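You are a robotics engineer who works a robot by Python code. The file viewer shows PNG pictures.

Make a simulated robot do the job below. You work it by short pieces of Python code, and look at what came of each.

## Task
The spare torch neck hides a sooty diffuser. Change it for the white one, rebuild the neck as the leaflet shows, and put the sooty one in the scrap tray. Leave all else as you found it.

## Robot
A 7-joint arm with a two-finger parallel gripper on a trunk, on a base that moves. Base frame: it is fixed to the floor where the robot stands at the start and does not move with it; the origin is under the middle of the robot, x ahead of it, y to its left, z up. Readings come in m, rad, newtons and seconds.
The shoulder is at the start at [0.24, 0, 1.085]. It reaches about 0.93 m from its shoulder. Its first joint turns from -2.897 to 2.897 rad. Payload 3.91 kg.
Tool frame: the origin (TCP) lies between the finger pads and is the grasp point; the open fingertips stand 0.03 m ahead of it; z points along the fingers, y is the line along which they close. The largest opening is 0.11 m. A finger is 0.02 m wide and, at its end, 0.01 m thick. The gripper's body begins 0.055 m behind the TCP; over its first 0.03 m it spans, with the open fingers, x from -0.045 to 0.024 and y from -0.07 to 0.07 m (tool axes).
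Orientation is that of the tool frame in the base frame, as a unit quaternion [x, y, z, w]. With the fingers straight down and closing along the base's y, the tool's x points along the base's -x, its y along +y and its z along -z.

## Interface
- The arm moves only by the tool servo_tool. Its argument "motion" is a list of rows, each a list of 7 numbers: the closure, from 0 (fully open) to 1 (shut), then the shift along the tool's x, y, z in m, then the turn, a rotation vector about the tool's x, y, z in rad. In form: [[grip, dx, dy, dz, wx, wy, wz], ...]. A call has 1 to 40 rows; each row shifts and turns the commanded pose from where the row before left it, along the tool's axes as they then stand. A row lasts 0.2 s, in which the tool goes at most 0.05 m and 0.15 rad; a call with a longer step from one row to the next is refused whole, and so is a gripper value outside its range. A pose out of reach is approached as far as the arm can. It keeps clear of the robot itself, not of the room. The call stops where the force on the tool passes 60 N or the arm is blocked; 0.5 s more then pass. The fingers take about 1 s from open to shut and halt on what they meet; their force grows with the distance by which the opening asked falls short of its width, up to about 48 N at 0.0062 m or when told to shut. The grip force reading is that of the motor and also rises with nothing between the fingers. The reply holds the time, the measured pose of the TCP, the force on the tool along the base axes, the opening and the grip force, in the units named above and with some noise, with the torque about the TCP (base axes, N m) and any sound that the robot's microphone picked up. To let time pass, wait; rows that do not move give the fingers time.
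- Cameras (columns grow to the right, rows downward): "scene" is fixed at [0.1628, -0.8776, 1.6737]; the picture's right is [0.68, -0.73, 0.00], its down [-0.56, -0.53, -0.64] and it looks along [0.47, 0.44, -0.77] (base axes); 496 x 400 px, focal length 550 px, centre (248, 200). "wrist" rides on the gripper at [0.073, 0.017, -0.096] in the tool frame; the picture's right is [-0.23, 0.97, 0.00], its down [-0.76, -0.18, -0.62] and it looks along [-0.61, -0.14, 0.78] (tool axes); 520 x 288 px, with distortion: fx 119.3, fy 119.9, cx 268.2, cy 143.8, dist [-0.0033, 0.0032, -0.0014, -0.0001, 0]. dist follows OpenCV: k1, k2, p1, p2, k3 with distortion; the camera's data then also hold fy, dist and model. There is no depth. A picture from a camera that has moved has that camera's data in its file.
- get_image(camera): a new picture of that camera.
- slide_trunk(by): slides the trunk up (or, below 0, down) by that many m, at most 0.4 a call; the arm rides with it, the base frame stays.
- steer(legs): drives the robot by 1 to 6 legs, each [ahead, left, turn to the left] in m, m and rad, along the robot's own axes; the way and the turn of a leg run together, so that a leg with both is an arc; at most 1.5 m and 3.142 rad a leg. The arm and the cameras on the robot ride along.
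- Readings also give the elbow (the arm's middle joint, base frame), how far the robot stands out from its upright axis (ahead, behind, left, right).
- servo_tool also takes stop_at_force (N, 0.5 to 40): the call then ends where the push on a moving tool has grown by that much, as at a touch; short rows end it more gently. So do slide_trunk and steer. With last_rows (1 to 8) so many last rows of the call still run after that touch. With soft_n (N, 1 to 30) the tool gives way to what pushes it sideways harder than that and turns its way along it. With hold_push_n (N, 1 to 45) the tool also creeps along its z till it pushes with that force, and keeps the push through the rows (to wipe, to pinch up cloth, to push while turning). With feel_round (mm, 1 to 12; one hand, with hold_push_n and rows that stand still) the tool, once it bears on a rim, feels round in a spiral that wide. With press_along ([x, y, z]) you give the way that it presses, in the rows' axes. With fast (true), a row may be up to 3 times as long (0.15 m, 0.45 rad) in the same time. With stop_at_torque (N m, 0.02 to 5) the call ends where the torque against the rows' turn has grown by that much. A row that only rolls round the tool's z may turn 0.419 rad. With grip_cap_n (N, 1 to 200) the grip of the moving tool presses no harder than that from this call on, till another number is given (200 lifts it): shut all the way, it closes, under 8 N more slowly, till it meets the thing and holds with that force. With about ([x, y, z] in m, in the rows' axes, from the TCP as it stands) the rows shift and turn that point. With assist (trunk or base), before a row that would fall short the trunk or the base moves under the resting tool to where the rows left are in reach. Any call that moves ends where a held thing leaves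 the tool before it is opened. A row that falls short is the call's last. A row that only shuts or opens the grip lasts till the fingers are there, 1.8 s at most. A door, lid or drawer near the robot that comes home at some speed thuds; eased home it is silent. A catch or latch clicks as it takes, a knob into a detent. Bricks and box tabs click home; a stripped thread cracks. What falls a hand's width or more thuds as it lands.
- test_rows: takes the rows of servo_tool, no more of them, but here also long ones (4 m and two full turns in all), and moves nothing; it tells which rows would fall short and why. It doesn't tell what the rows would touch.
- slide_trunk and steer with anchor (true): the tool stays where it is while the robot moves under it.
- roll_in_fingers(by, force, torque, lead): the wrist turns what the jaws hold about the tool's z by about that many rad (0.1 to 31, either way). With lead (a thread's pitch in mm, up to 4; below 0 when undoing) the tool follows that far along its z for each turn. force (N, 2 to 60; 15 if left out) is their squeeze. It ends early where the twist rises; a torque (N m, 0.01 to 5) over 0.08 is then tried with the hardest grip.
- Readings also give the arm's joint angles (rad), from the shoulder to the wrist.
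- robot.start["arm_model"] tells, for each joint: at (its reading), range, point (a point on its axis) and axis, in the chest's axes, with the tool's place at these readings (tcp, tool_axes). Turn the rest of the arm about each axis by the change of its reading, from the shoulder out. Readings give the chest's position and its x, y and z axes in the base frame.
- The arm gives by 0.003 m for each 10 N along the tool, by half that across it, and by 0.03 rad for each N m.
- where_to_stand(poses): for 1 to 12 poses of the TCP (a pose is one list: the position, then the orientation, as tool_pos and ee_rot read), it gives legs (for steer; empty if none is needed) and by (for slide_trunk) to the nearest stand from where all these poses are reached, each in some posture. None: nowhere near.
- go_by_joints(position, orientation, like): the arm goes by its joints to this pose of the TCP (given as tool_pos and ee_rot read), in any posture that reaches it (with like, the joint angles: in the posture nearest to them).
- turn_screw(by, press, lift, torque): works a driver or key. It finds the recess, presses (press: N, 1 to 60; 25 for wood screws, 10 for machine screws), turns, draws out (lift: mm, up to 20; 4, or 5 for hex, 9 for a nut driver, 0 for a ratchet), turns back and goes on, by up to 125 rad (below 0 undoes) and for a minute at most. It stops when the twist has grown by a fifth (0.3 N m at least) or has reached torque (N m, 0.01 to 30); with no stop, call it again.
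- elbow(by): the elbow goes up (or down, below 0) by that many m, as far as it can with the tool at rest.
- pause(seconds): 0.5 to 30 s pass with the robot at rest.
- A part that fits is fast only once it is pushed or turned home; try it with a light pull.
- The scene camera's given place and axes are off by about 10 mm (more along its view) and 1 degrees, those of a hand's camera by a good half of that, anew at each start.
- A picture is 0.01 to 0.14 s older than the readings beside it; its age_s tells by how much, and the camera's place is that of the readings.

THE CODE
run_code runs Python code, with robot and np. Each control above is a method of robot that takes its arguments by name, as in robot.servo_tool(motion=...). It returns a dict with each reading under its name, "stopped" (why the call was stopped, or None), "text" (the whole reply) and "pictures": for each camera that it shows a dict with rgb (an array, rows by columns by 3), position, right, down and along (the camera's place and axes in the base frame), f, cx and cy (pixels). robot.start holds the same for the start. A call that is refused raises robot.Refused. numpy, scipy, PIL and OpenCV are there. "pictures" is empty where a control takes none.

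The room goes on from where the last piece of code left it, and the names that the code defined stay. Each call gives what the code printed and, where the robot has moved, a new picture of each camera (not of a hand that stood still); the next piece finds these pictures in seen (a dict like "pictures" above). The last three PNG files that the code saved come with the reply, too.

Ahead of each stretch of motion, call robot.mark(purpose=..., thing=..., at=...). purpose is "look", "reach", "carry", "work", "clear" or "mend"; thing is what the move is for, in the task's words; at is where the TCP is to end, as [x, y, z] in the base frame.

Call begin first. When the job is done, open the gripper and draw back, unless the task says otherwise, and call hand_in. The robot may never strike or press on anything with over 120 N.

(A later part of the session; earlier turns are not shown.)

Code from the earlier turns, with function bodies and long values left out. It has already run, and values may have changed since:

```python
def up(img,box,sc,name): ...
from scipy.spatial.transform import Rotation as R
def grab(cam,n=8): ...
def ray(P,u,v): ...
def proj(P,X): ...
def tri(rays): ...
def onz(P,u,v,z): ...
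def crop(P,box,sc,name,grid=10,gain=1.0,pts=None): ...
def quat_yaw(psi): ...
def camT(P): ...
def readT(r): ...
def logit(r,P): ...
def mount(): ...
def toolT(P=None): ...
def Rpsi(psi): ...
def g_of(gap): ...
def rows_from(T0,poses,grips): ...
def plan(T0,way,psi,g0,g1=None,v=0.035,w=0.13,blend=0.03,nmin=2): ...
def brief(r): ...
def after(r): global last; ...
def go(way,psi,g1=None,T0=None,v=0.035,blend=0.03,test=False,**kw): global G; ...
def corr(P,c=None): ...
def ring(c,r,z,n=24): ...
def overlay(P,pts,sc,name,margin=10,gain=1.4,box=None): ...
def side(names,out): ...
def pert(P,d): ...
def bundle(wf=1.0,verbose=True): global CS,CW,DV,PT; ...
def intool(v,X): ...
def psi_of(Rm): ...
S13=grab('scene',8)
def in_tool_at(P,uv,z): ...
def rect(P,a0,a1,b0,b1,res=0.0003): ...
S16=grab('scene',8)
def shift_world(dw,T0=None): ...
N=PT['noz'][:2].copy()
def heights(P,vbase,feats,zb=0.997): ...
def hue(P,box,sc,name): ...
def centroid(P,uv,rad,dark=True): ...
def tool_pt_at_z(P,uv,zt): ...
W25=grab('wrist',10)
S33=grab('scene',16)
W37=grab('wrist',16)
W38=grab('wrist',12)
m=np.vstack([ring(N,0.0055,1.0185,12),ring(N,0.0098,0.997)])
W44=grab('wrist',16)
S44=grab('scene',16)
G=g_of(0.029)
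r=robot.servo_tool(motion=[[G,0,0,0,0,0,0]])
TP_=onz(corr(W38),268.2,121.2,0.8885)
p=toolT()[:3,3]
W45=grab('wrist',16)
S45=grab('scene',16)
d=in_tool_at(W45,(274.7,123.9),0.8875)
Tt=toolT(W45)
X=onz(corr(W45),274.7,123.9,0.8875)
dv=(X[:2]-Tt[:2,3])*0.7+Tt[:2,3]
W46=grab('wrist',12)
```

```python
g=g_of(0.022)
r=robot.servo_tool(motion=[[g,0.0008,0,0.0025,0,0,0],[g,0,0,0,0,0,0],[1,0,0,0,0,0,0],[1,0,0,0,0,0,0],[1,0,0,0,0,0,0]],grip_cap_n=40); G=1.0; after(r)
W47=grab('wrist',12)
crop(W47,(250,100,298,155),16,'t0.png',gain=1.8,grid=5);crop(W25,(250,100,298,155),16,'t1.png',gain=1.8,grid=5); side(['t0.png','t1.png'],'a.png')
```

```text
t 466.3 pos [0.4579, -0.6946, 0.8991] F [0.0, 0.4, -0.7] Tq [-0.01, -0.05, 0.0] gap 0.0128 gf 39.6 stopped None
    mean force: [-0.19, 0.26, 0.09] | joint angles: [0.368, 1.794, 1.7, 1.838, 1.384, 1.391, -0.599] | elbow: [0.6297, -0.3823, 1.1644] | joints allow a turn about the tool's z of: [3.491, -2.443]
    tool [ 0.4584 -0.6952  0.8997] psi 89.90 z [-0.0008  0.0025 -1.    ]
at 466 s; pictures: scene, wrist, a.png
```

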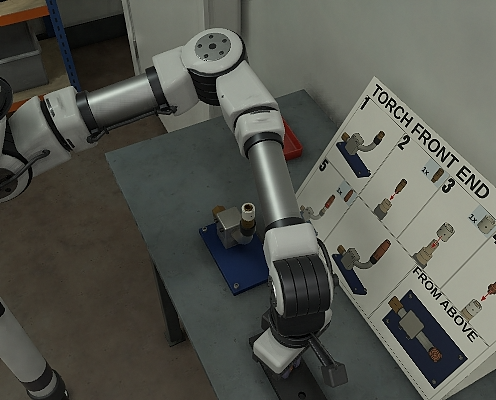

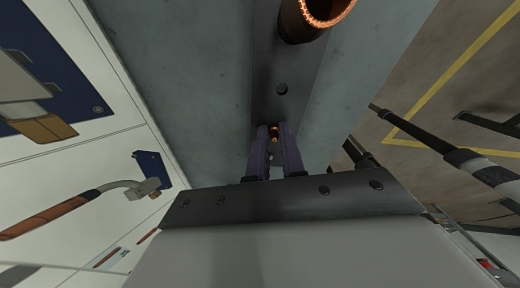

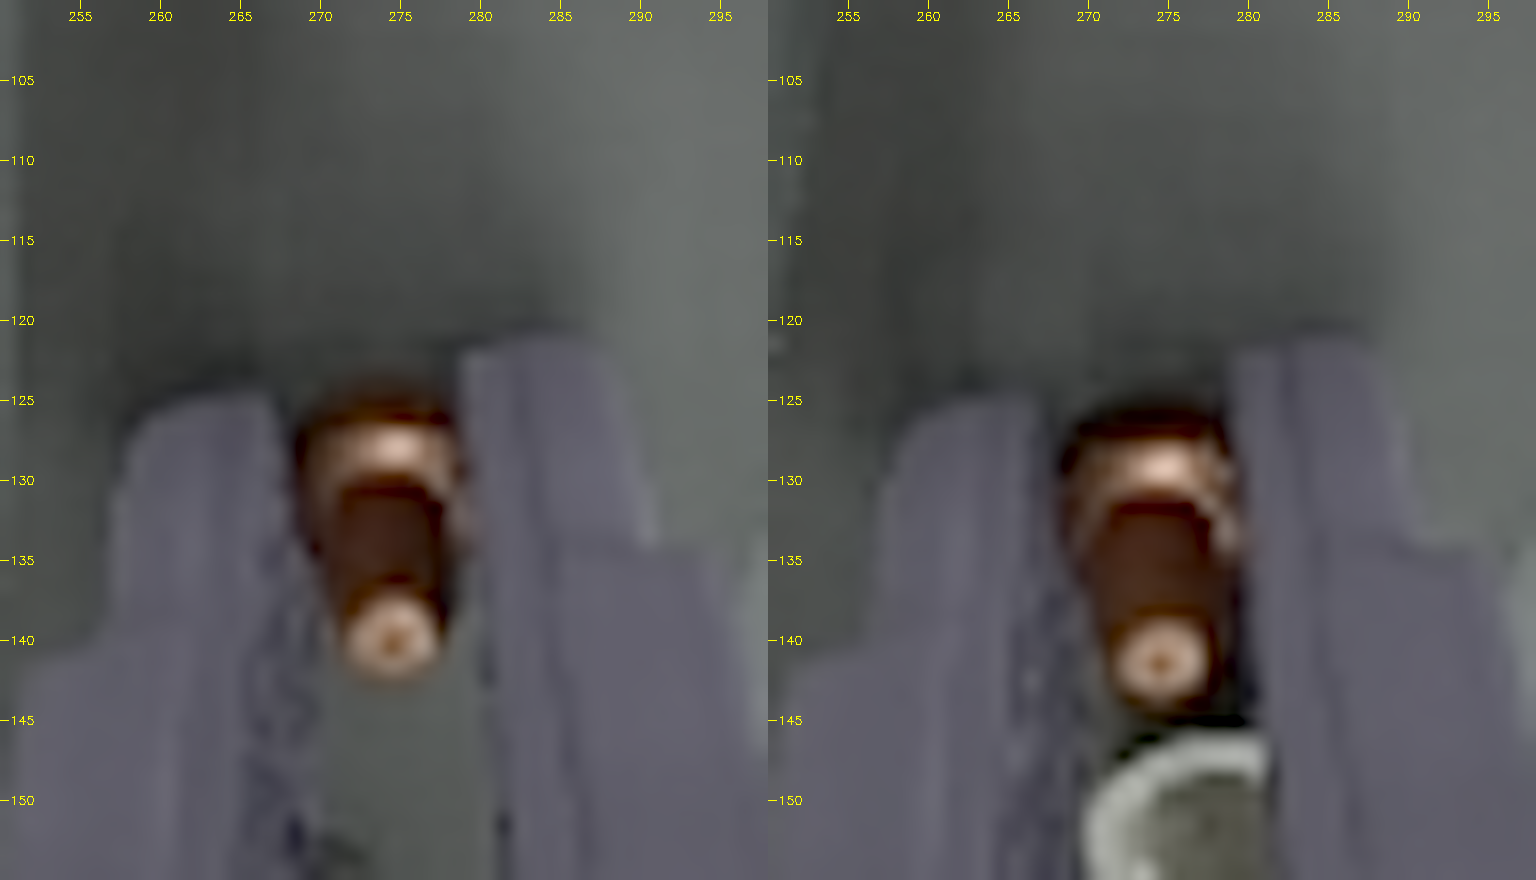

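```python
p=toolT()[:3,3]
robot.mark(purpose="carry",thing="contact tip: into the holder's bore",at=[N[0],N[1],1.059])
go([[p[0],p[1],0.965],[0.508,-0.605,1.092],[N[0]-0.003,N[1]-0.005,1.092],[N[0],N[1],1.078]],75,blend=0.035)
W48=grab('wrist',16); S48=grab('scene',16)
m=np.vstack([ring(N,0.0055,1.0185,12),ring(N,0.0098,1.017),ring(N,0.0098,0.997)])
overlay(W48,m,16,'t0.png',box=(250,95,298,150),gain=1.6);crop(S48,(228,178,268,233),16,'t1.png',gain=1.7,grid=5); side(['t0.png','t1.png'],'a.png')
```

```text
t 469.2 pos [0.5513, -0.5179, 1.0769] F [1.6, 0.0, -0.2] Tq [-0.03, -0.01, -0.04] gap 0.0127 gf 39.2 stopped None
    joint angles: [-0.232, 1.892, 1.201, 2.084, 1.108, 1.712, -0.119] | elbow: [0.6531, -0.177, 1.2125] | joints allow a turn about the tool's z of: [3.142, -2.967]
    tool [ 0.5509 -0.5198  1.0765] psi 75.35 z [ 0.001  -0.0025 -1.    ]
at 469 s; pictures: scene, wrist, a.png
```

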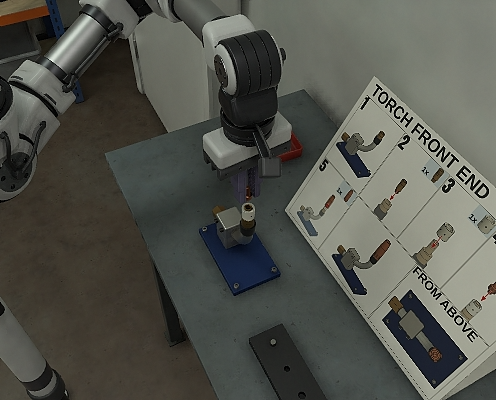

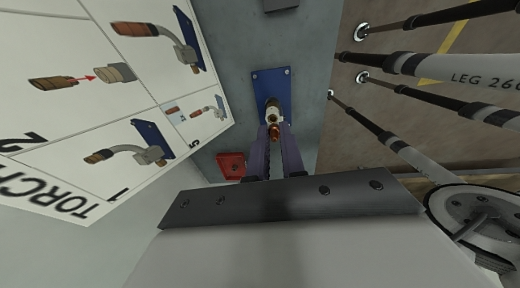

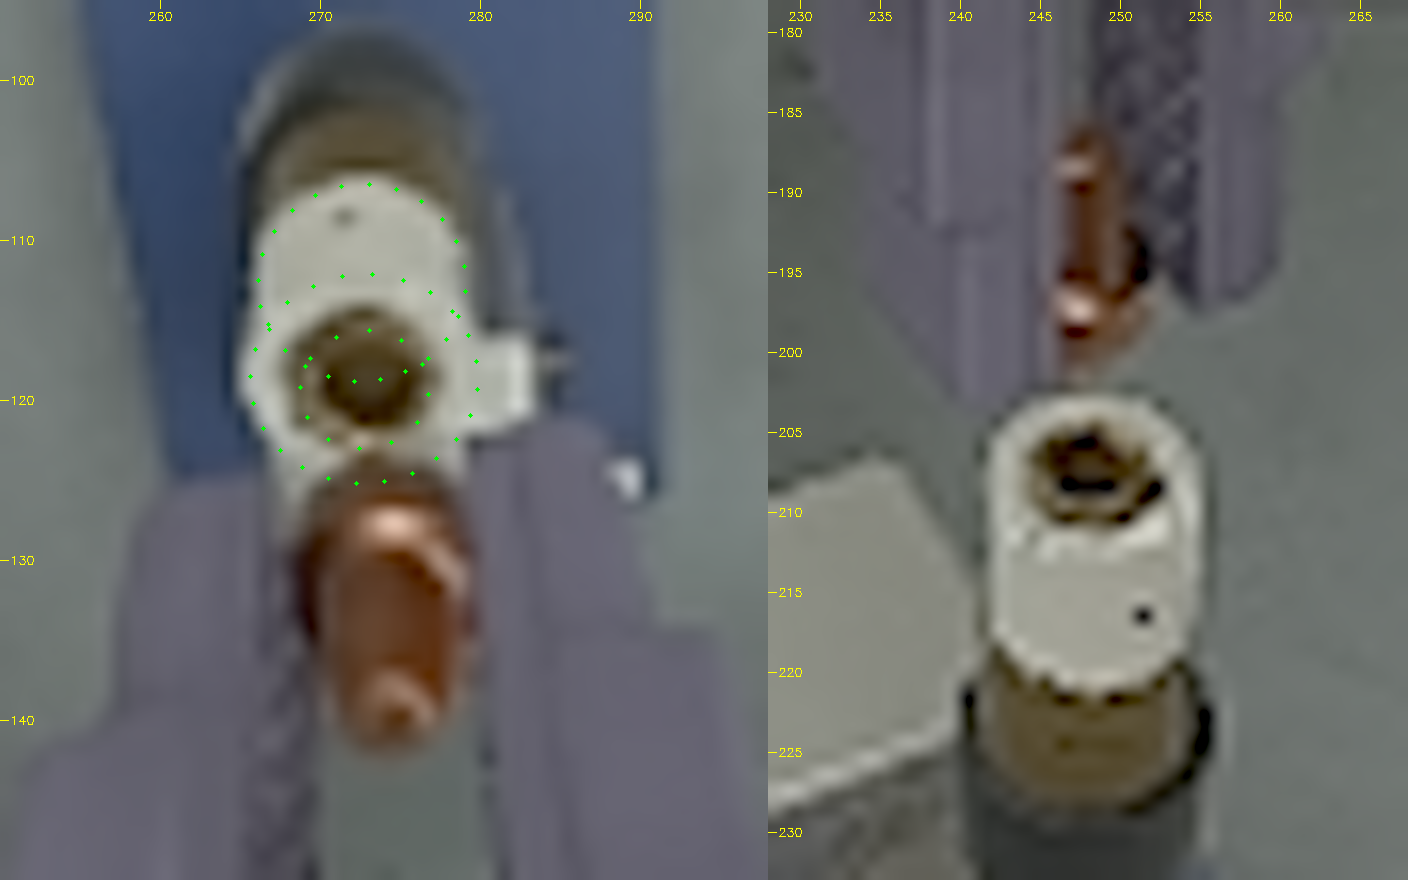

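```python
d=in_tool_at(W48,(272.8,118.8),1.0185); print(d)
r=robot.servo_tool(motion=[[1,d[0]*0.4,d[1]*0.4,0.004,0,0,0],[1,d[0]*0.3,d[1]*0.3,0.005,0,0,0],[1,0,0,0.003,0,0,0]]); after(r)
W49=grab('wrist',16); S49=grab('scene',16)
overlay(W49,m,16,'t0.png',box=(250,95,298,150),gain=1.6);crop(S49,(228,178,268,233),16,'t1.png',gain=1.7,grid=5); side(['t0.png','t1.png'],'a.png')
```

```text
[ 0.0014 -0.0006  0.058 ]
t 470.2 pos [0.5504, -0.5196, 1.0643] F [-0.3, -0.1, -1.2] Tq [0.0, -0.02, -0.05] gap 0.0127 gf 39.6 stopped None
    joint angles: [-0.229, 1.869, 1.216, 2.101, 1.133, 1.707, -0.131] | elbow: [0.6539, -0.183, 1.2056] | joints allow a turn about the tool's z of: [3.142, -2.967]
    tool [ 0.5508 -0.5188  1.0639] psi 75.46 z [ 0.0015 -0.0021 -1.    ]
at 470 s; pictures: scene, wrist, a.png
```

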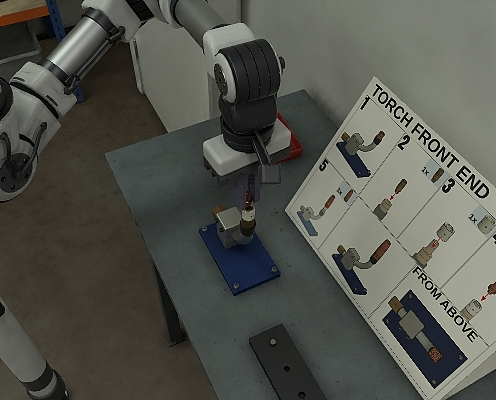

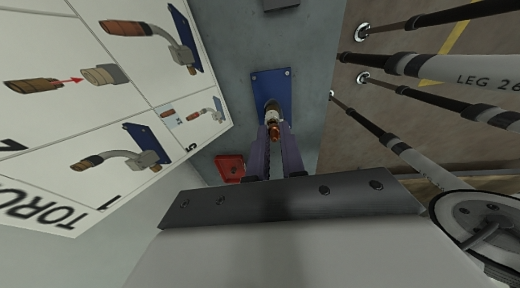

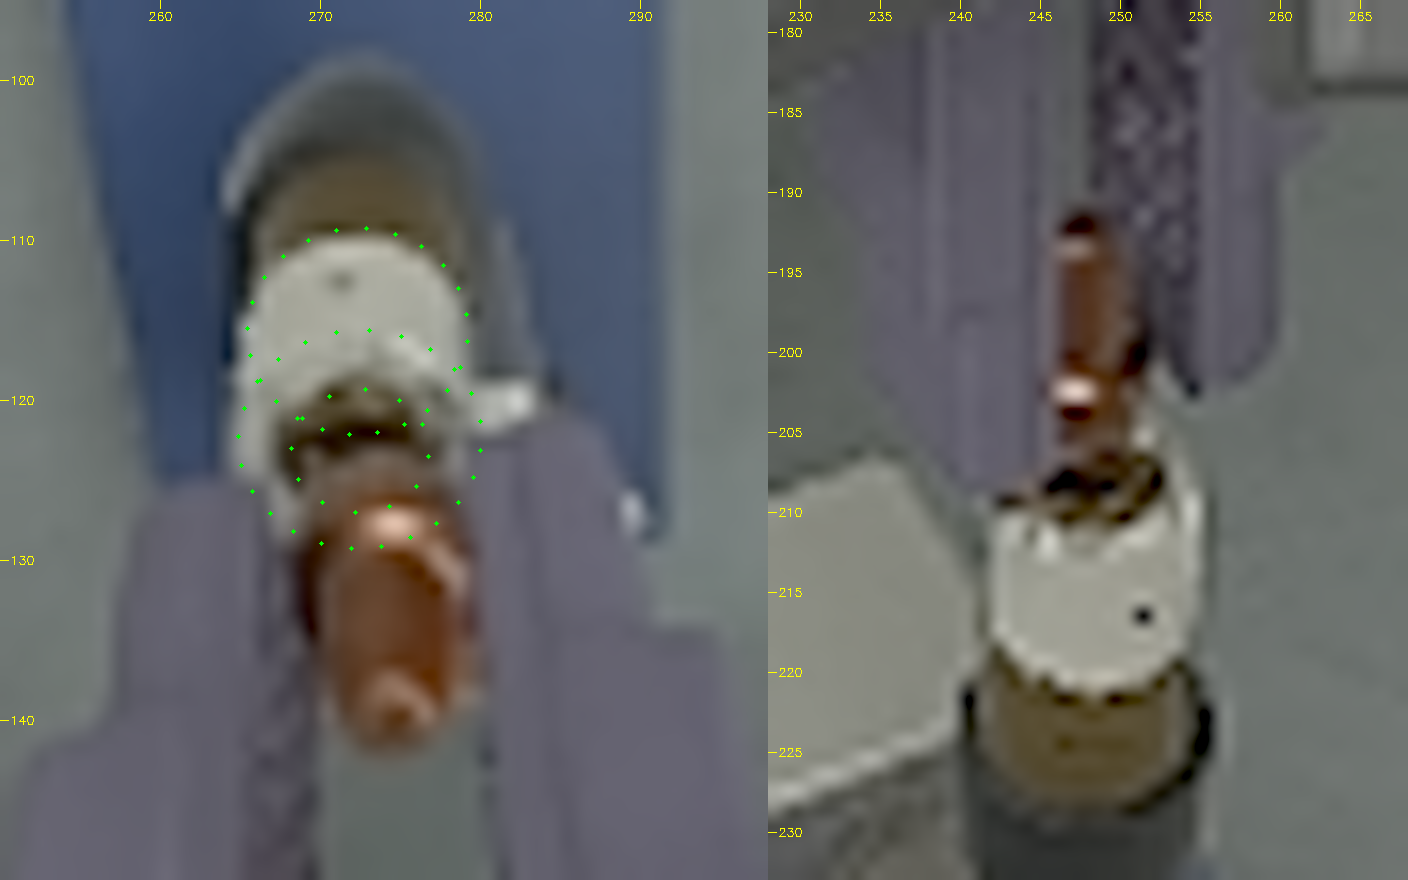

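```python
d=in_tool_at(W49,(272.4,123.2),1.0185); print(d)
r=robot.servo_tool(motion=[[1,d[0]*0.85,d[1]*0.9,0.0,0,0,0],[1,0,0,0.001,0,0,0]]+[[1,0,0,0.0015,0,0,0]]*6,stop_at_force=2.5); after(r)
W50=grab('wrist',16); S50=grab('scene',16)
overlay(W50,m,16,'t0.png',box=(250,95,298,150),gain=1.6);crop(S50,(228,178,268,233),16,'t1.png',gain=1.7,grid=5); side(['t0.png','t1.png'],'a.png')
```

```text
[ 0.0017 -0.0012  0.0454]
t 471.8 pos [0.5518, -0.5207, 1.0599] F [-0.4, 0.9, 0.1] Tq [0.04, 0.0, 0.01] gap 0.0127 gf 39.5 stopped stopped in row 6: the force on the tool changed by as much as was asked; the commanded pose now lies on the row's line, as far along as the tool got
    joint angles: [-0.225, 1.866, 1.225, 2.101, 1.141, 1.7, -0.129] | elbow: [0.65, -0.1798, 1.2048] | joints allow a turn about the tool's z of: [3.142, -2.967] | stopped in row 6: the force on the tool changed by as much as was asked; the commanded pose now lies on the row's line, as far along as the tool got
    tool [ 0.552  -0.5209  1.0604] psi 75.28 z [ 0.0028 -0.0025 -1.    ]
at 472 s; pictures: scene, wrist, a.png
```

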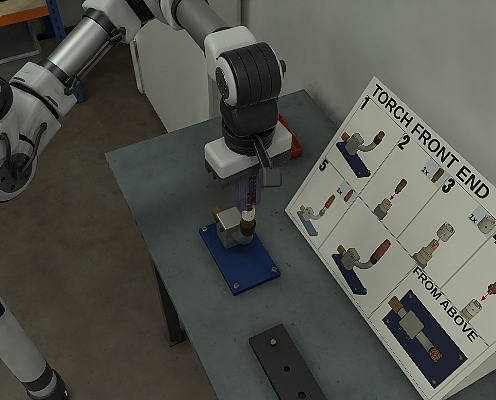

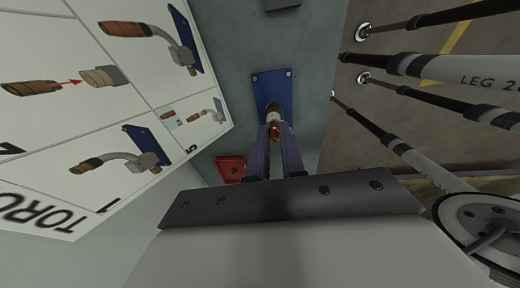

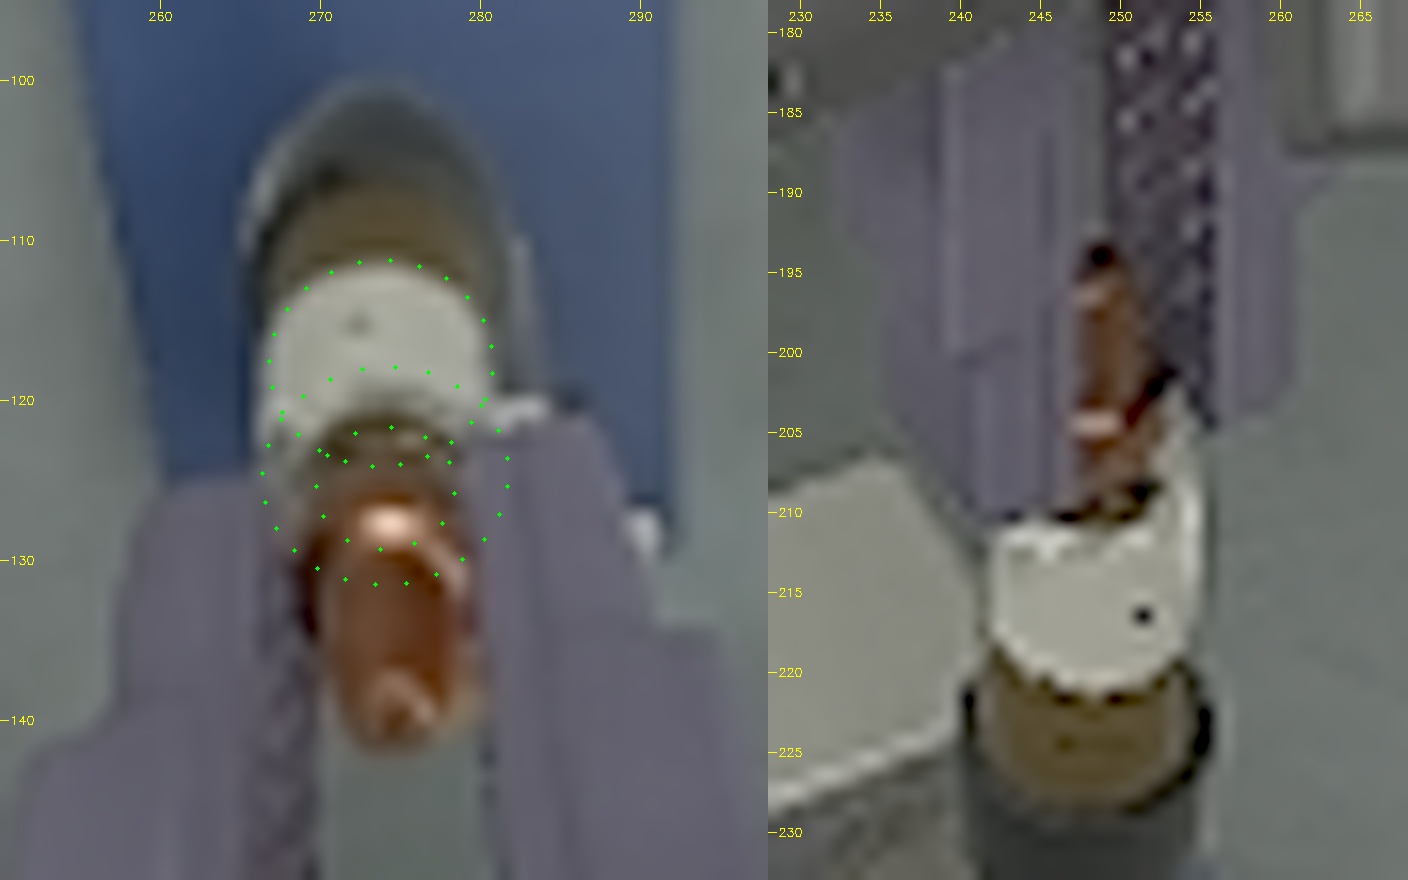

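```python
r=robot.servo_tool(motion=[[1,0,0,0,0,0,0]]*4,hold_push_n=3,feel_round=2); after(r)
W51=grab('wrist',16); S51=grab('scene',16)
overlay(W51,m,16,'t0.png',box=(250,95,298,150),gain=1.6);crop(S51,(228,178,268,233),16,'t1.png',gain=1.7,grid=5); side(['t0.png','t1.png'],'a.png')
```

```text
t 476.0 pos [0.5519, -0.5205, 1.0599] F [-0.6, -0.9, 1.0] Tq [0.01, 0.02, -0.02] gap 0.0127 gf 39.1 stopped stopped in row 4: it sank and bears again, or is held from two sides; the commanded pose is now the measured one
    mean force: [0.99, 0.88, 2.69] | joint angles: [-0.229, 1.864, 1.223, 2.103, 1.141, 1.696, -0.127] | elbow: [0.6542, -0.1775, 1.2026] | joints allow a turn about the tool's z of: [3.142, -2.967] | the tool went since the first touch: [0.0001, 0.0002, 0.0] | stopped in row 4: it sank and bears again, or is held from two sides; the commanded pose is now the measured one
    tool [ 0.5522 -0.5211  1.0596] psi 75.47 z [ 0.0017 -0.0094 -1.    ]
at 476 s; pictures: scene, wrist, a.png
```

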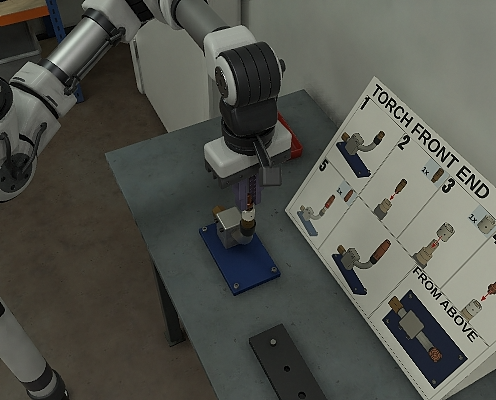

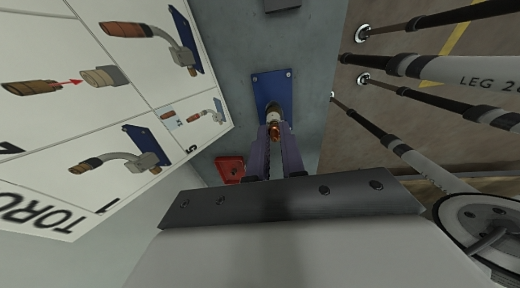

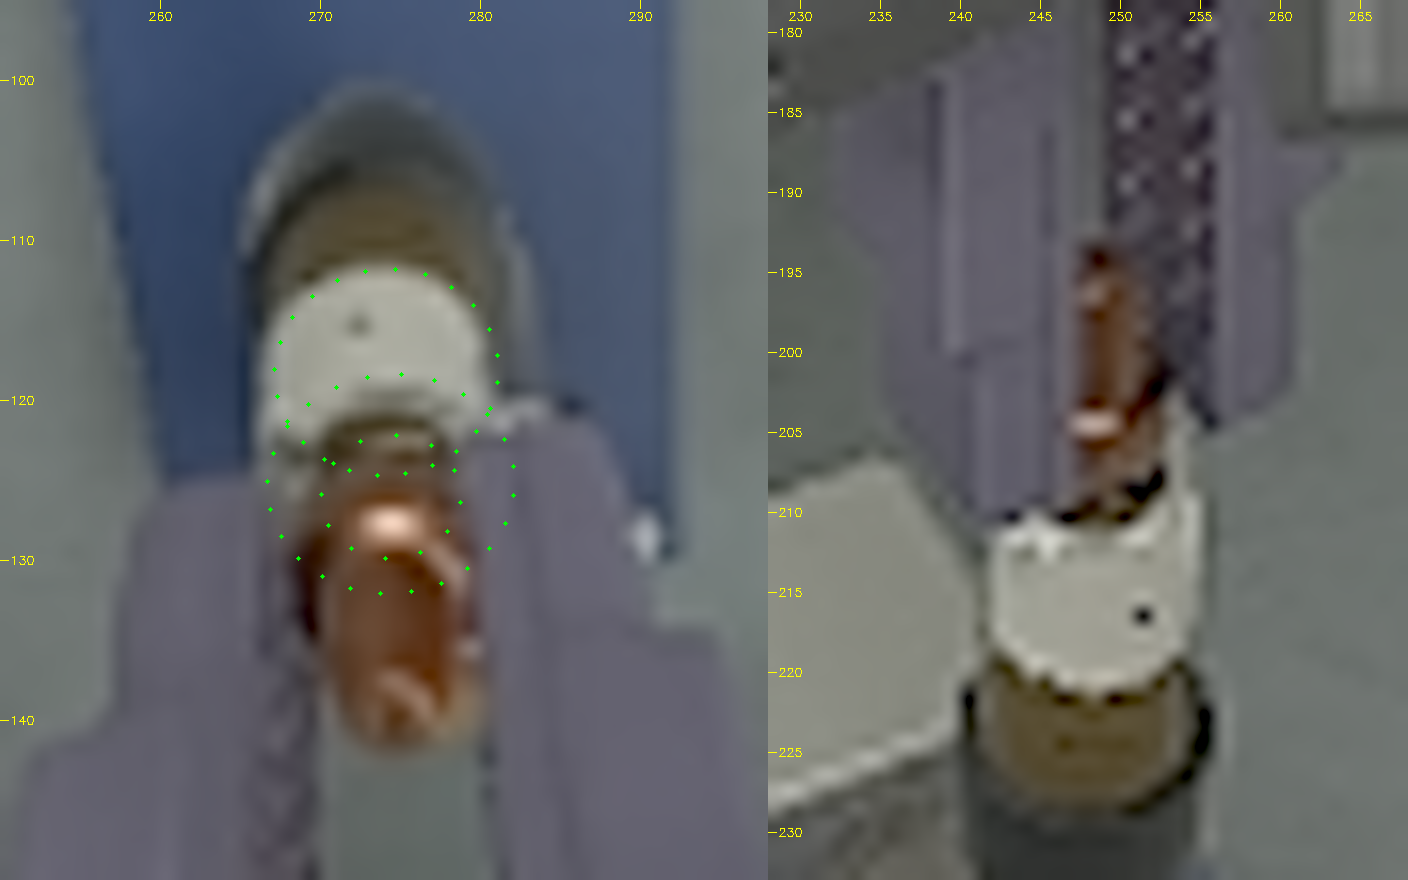

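```python
robot.mark(purpose="work",thing="contact tip: start its thread",at=[N[0],N[1],1.059])
r=robot.servo_tool(motion=[[1,0,0,0,0,0,0.1]]+[[1,0,0,0,0,0,0.2]]*13+[[1,0,0,0,0,0,0.1]],hold_push_n=3,stop_at_torque=0.15); after(r)
W52=grab('wrist',16); S52=grab('scene',16)
overlay(W52,m,16,'t0.png',box=(250,95,298,150),gain=1.6);crop(S52,(228,178,268,233),16,'t1.png',gain=1.7,grid=5); side(['t0.png','t1.png'],'a.png')
```

```text
t 479.4 pos [0.55, -0.5218, 1.0612] F [-2.0, -1.9, 2.5] Tq [-0.11, 0.08, 0.01] gap 0.0127 gf 39.6 stopped None
    joint angles: [-0.077, 1.539, 1.038, 2.105, 1.314, 2.028, 2.553] | elbow: [0.6771, -0.2267, 1.0915] | joints allow a turn about the tool's z of: [0.349, -5.76]
    tool [ 0.5517 -0.5213  1.0604] psi -85.30 z [-0.001  -0.0105 -0.9999]
at 479 s; pictures: scene, wrist, a.png
```

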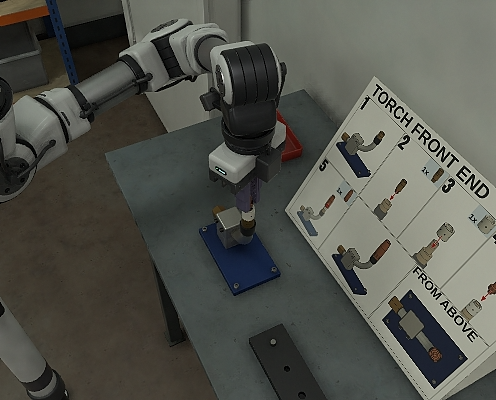

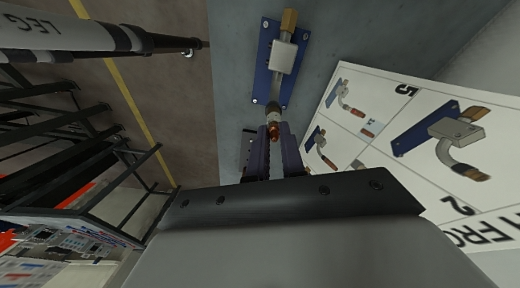

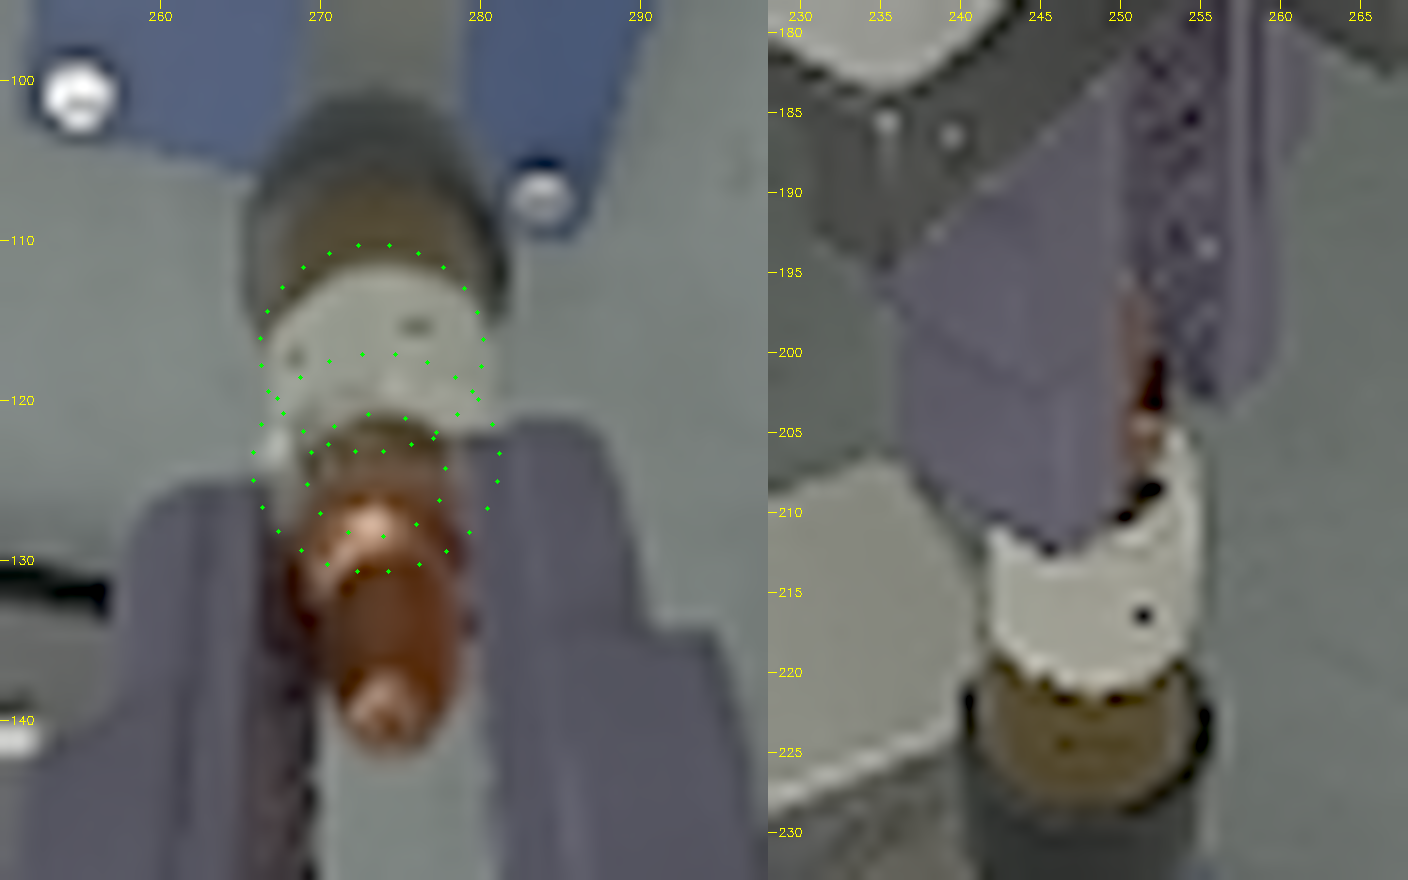

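```python
r=robot.servo_tool(motion=[[1]+shift_world([-0.0003,-0.0003,0.001])+[0,0,0],[1,0,0,-0.001,0,0,0],[1,0,0,-0.0007,0,0,0]]+[[1,0,0,0,0,0,0]]*3); after(r)
W53=grab('wrist',16); S53=grab('scene',16)
overlay(W53,m,16,'t0.png',box=(250,95,298,150),gain=1.6);crop(S53,(228,178,268,233),16,'t1.png',gain=1.7,grid=5); side(['t0.png','t1.png'],'a.png')
```

```text
t 480.6 pos [0.55, -0.5219, 1.0612] F [-2.1, -1.9, -5.1] Tq [-0.08, 0.08, 0.02] gap 0.0127 gf 39.8 stopped None
    mean force: [-1.99, -1.86, -4.0] | joint angles: [-0.115, 1.618, 1.082, 2.1, 1.271, 1.953, 2.576] | elbow: [0.6733, -0.211, 1.1183] | joints allow a turn about the tool's z of: [0.349, -5.76]
    tool [ 0.5517 -0.5215  1.0604] psi -85.27 z [-0.0005 -0.0085 -1.    ]
at 481 s; pictures: scene, wrist, a.png
```

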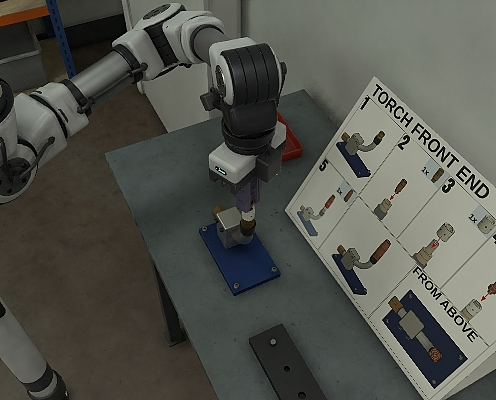

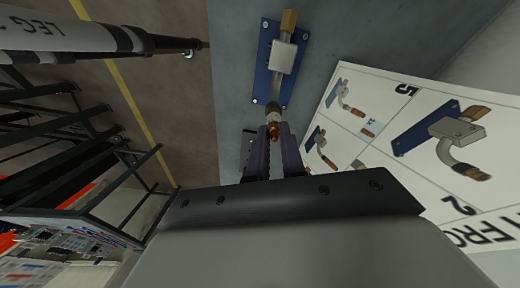

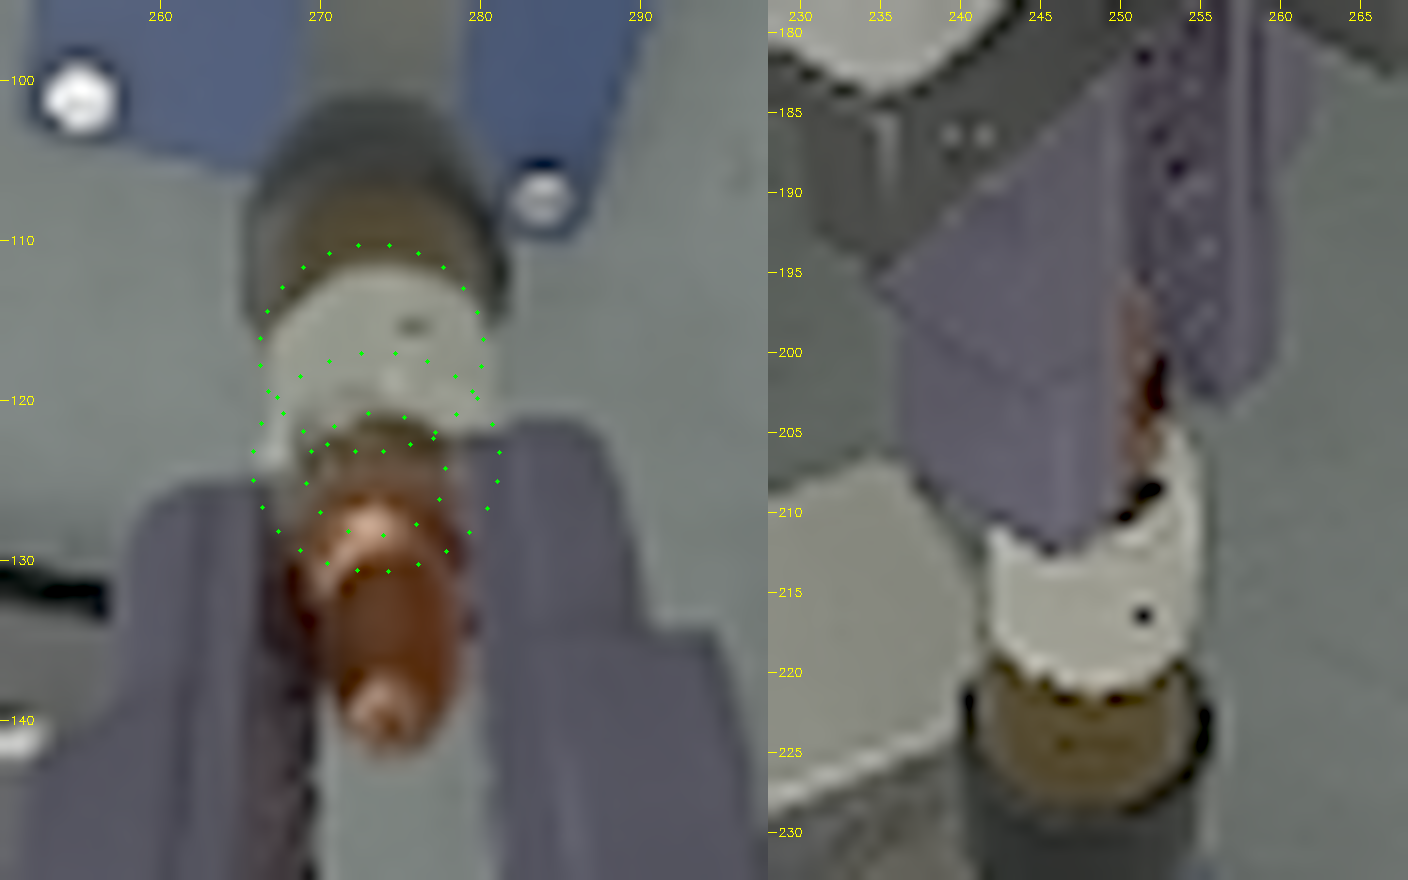

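```python
robot.mark(purpose="work",thing="contact tip: screw it home",at=[N[0],N[1],1.053])
r=robot.servo_tool(motion=[[1]+shift_world([-0.0003,-0.0003,-0.0018])+[0,0,0]]); after(r)
r=robot.roll_in_fingers(by=31,force=25,lead=1.25,torque=0.2); print(r['text']); after(r)
W54=grab('wrist',16); S54=grab('scene',16)
overlay(W54,m,16,'t0.png',box=(250,95,298,150),gain=1.6);crop(S54,(228,178,268,233),16,'t1.png',gain=1.7,grid=5); side(['t0.png','t1.png'],'a.png')
```

```text
t 481.2 pos [0.5499, -0.5219, 1.0612] F [0.4, -1.2, 1.0] Tq [-0.04, 0.01, -0.01] gap 0.0127 gf 39.5 stopped None
    joint angles: [-0.131, 1.632, 1.11, 2.11, 1.274, 1.92, 2.583] | elbow: [0.6747, -0.208, 1.1275] | joints allow a turn about the tool's z of: [0.349, -5.76]
    tool [ 0.5502 -0.5208  1.0601] psi -85.17 z [ 0.0016 -0.0087 -1.    ]
t: 546.4
tool_pos: [0.5524, -0.5212, 1.0563]
ee_rot: [0.68, 0.733, -0.008, -0.001]
wrist_force: [0.1, -0.6, -0.2]
mean force: [-0.21, -0.17, -0.31]
wrist_torque: [-0.01, 0.0, 0.0]
finger_gap: 0.0229
grip_force: 0.0
joint angles: [-0.136, 1.62, 1.112, 2.112, 1.274, 1.916, 2.597]
elbow: [0.6752, -0.2071, 1.1237]
trunk travel left (down, up): [-0.606, 0.076]
robot x, y, heading: [0.074, -0.2246, 0.001]
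stands out: [0.667, 0.34, 0.34, 0.344]
chest position: [0.2149, -0.2235, 1.0914]
chest axes: [[1.0, 0.0016, 0.0], [-0.0016, 1.0, 0.0], [0.0, 0.0, 1.0]]
fingers rolled: 18.85
strokes: 7
t 546.4 pos [0.5524, -0.5212, 1.0563] F [0.1, -0.6, -0.2] Tq [-0.01, 0.0, 0.0] gap 0.0229 gf 0.0 stopped None
    mean force: [-0.21, -0.17, -0.31] | joint angles: [-0.136, 1.62, 1.112, 2.112, 1.274, 1.916, 2.597] | elbow: [0.6752, -0.2071, 1.1237] | fingers rolled: 18.85 | strokes: 7
    tool [ 0.5528 -0.5204  1.056 ] psi -85.71 z [-0.0109 -0.014  -0.9998]
at 546 s; pictures: scene, wrist, a.png
```

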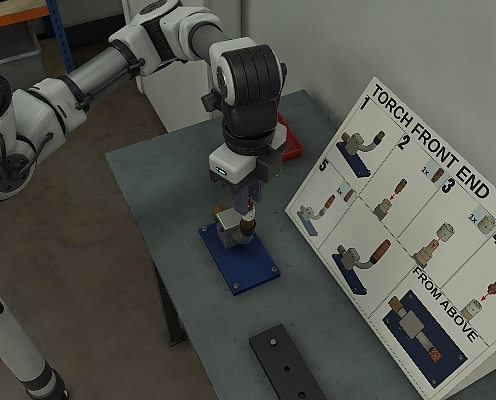

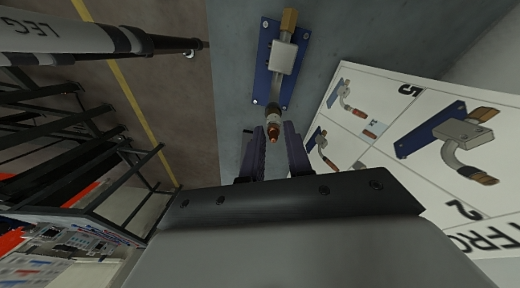

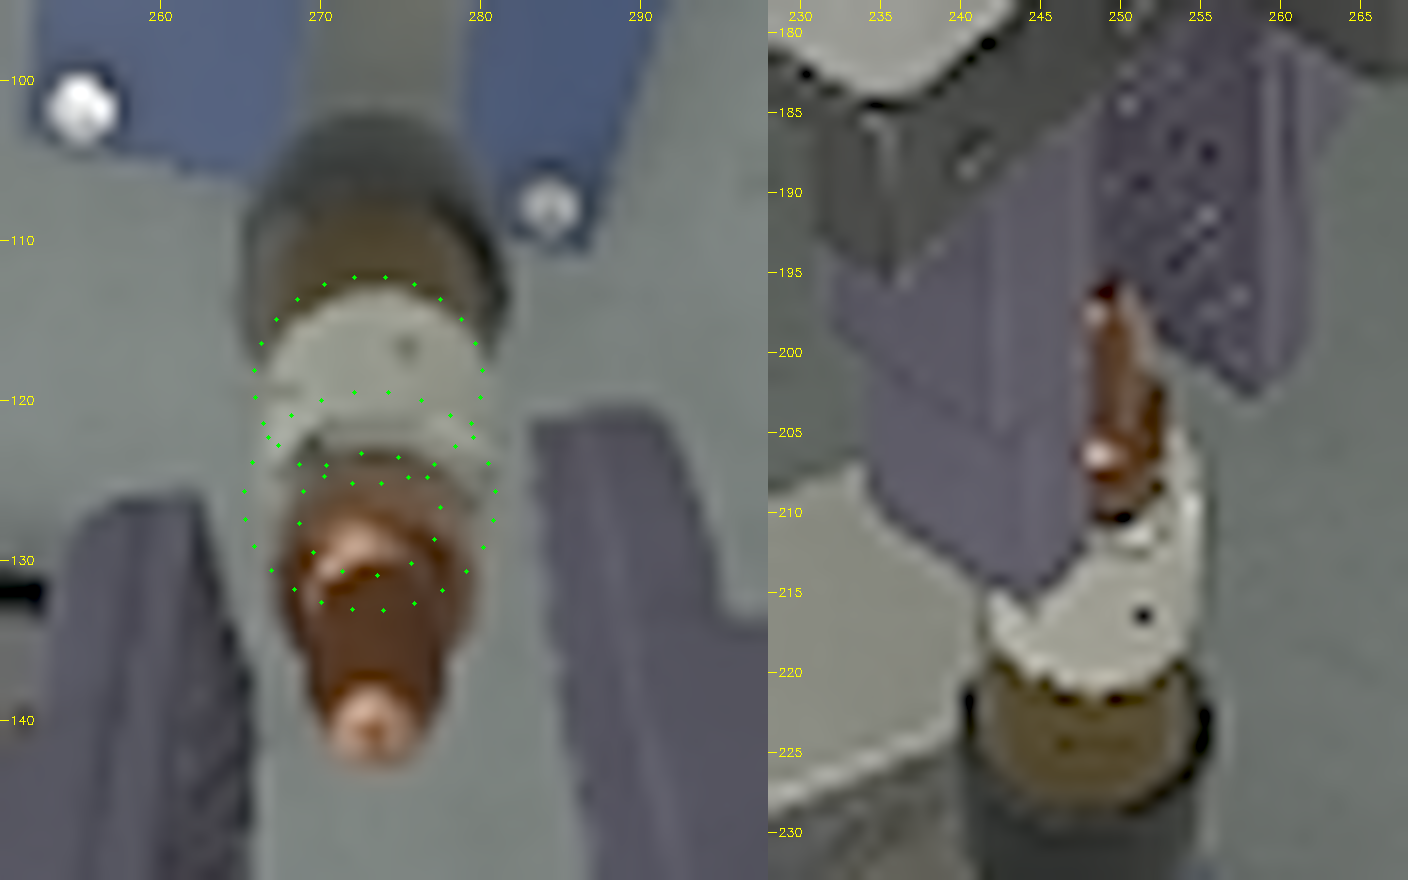

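```python
print('W54',heights(W54,113.0,dict(hole=(0,140.7))),'W53',heights(W53,111.5,dict(hole=(0,140.3))),'W50',heights(W50,111.3,dict(hole=(0,140.1))))
print('S54',heights(S54,221.3,dict(hl=(0.0058,206.3),hole=(0,196.1))))
for i,P in enumerate([S13,S16,S51,S54]): crop(P,(238,188,259,232),18,f't{i}.png',gain=1.9,grid=5)
side([f't{i}.png' for i in range(4)],'a.png')
```

```text
W54 (-0.0011, {'hole': 1.0443}) W53 (-0.0017, {'hole': 1.0486}) W50 (-0.0001, {'hole': 1.0493})
S54 (0.0005, {'hl': 1.0286, 'hole': 1.0454})
at 546 s; pictures: a.png
```

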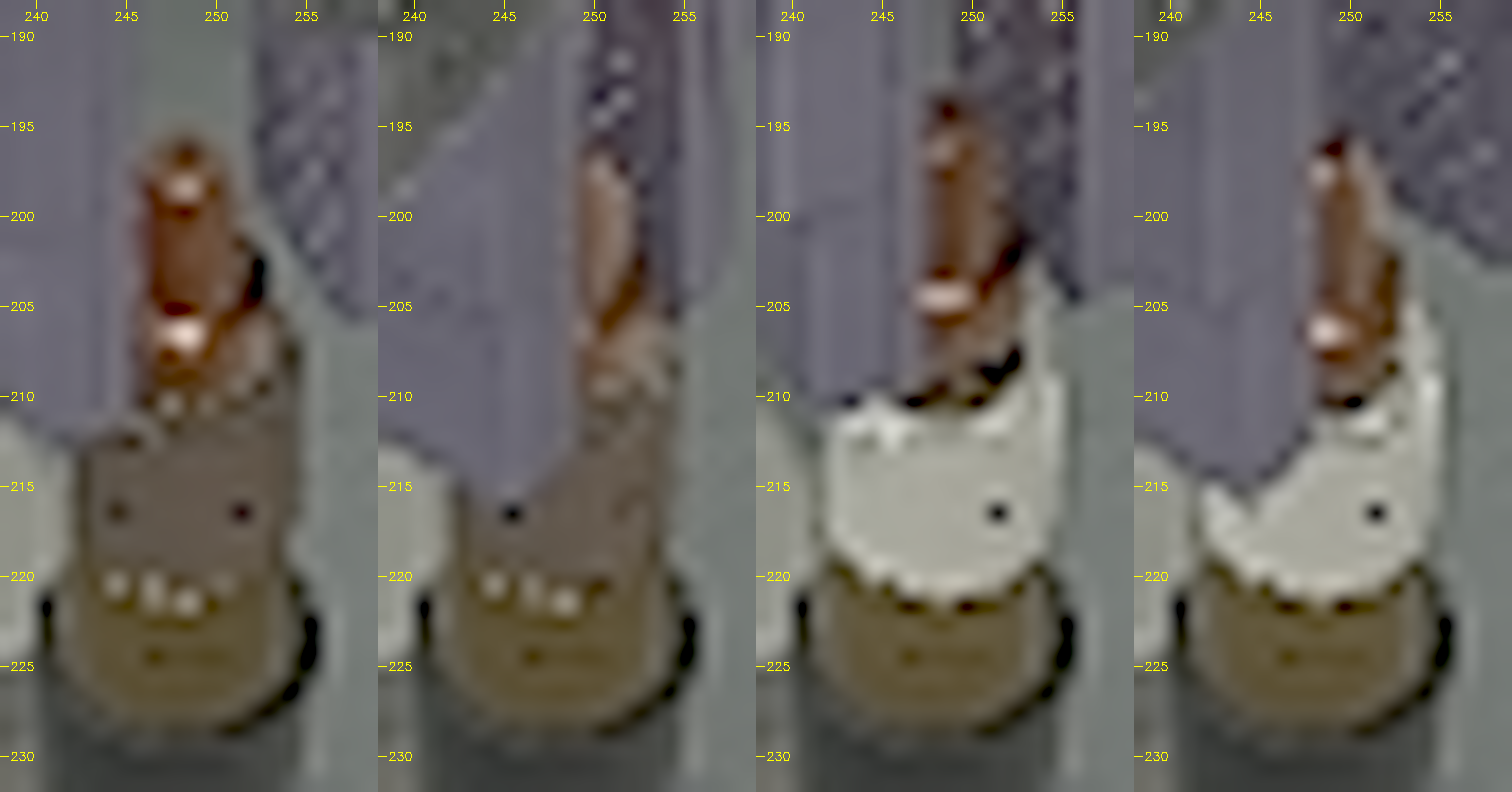

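```python
G=g_of(0.0229)
Tt=toolT(); w=(R.from_matrix(Tt[:3,:3]).inv()*Rpsi(psi_of(Tt[:3,:3]))).as_rotvec()*0.8; print(w)
r=robot.servo_tool(motion=[[G,-0.0005,0,0.001,w[0],w[1],0]],about=[0,0,0.03]); after(r)
r=robot.roll_in_fingers(by=16,force=25,lead=1.25,torque=0.2); print(r['text']); after(r)
W55=grab('wrist',16); S55=grab('scene',16)
overlay(W55,m,16,'t0.png',box=(250,95,298,150),gain=1.6);crop(S55,(228,178,268,233),16,'t1.png',gain=1.7,grid=5); side(['t0.png','t1.png'],'a.png')
```

```text
[-0.0095  0.0105  0.0001]
t 547.1 pos [0.5523, -0.5212, 1.0566] F [-0.7, -0.3, 0.0] Tq [-0.01, 0.02, 0.01] gap 0.0229 gf 0.2 stopped None
    joint angles: [-0.148, 1.651, 1.147, 2.117, 1.271, 1.88, 2.606] | elbow: [0.6706, -0.2004, 1.1384] | joints allow a turn about the tool's z of: [0.349, -5.76]
    tool [ 0.5531 -0.5218  1.0544] psi -85.83 z [-0.0021 -0.0044 -1.    ]
t: 580.4
tool_pos: [0.5529, -0.5223, 1.0553]
ee_rot: [-0.319, 0.948, -0.002, 0.001]
wrist_force: [-0.4, -0.8, 0.0]
mean force: [0.16, 0.16, 0.01]
wrist_torque: [-0.02, 0.01, -0.04]
finger_gap: 0.0232
grip_force: 0.0
joint angles: [-0.251, 1.929, 1.292, 2.121, 1.126, 1.609, 0.565]
elbow: [0.6454, -0.1698, 1.2292]
trunk travel left (down, up): [-0.611, 0.071]
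robot x, y, heading: [0.074, -0.2246, 0.001]
stands out: [0.646, 0.34, 0.34, 0.357]
chest position: [0.2155, -0.2234, 1.0959]
chest axes: [[1.0, 0.0016, 0.0], [-0.0016, 1.0, 0.0], [0.0, 0.0, 1.0]]
fingers rolled: 4.136
strokes: 4
stopped: the twist at the wrist rose to the torque asked for
t 580.4 pos [0.5529, -0.5223, 1.0553] F [-0.4, -0.8, 0.0] Tq [-0.02, 0.01, -0.04] gap 0.0232 gf 0.0 stopped the twist at the wrist rose to the torque asked for
    mean force: [0.16, 0.16, 0.01] | joint angles: [-0.251, 1.929, 1.292, 2.121, 1.126, 1.609, 0.565] | elbow: [0.6454, -0.1698, 1.2292] | fingers rolled: 4.136 | strokes: 4 | stopped: the twist at the wrist rose to the torque asked for
    tool [ 0.5519 -0.522   1.0549] psi 37.20 z [ 0.0033 -0.0023 -1.    ]
at 580 s; pictures: scene, wrist, a.png
```

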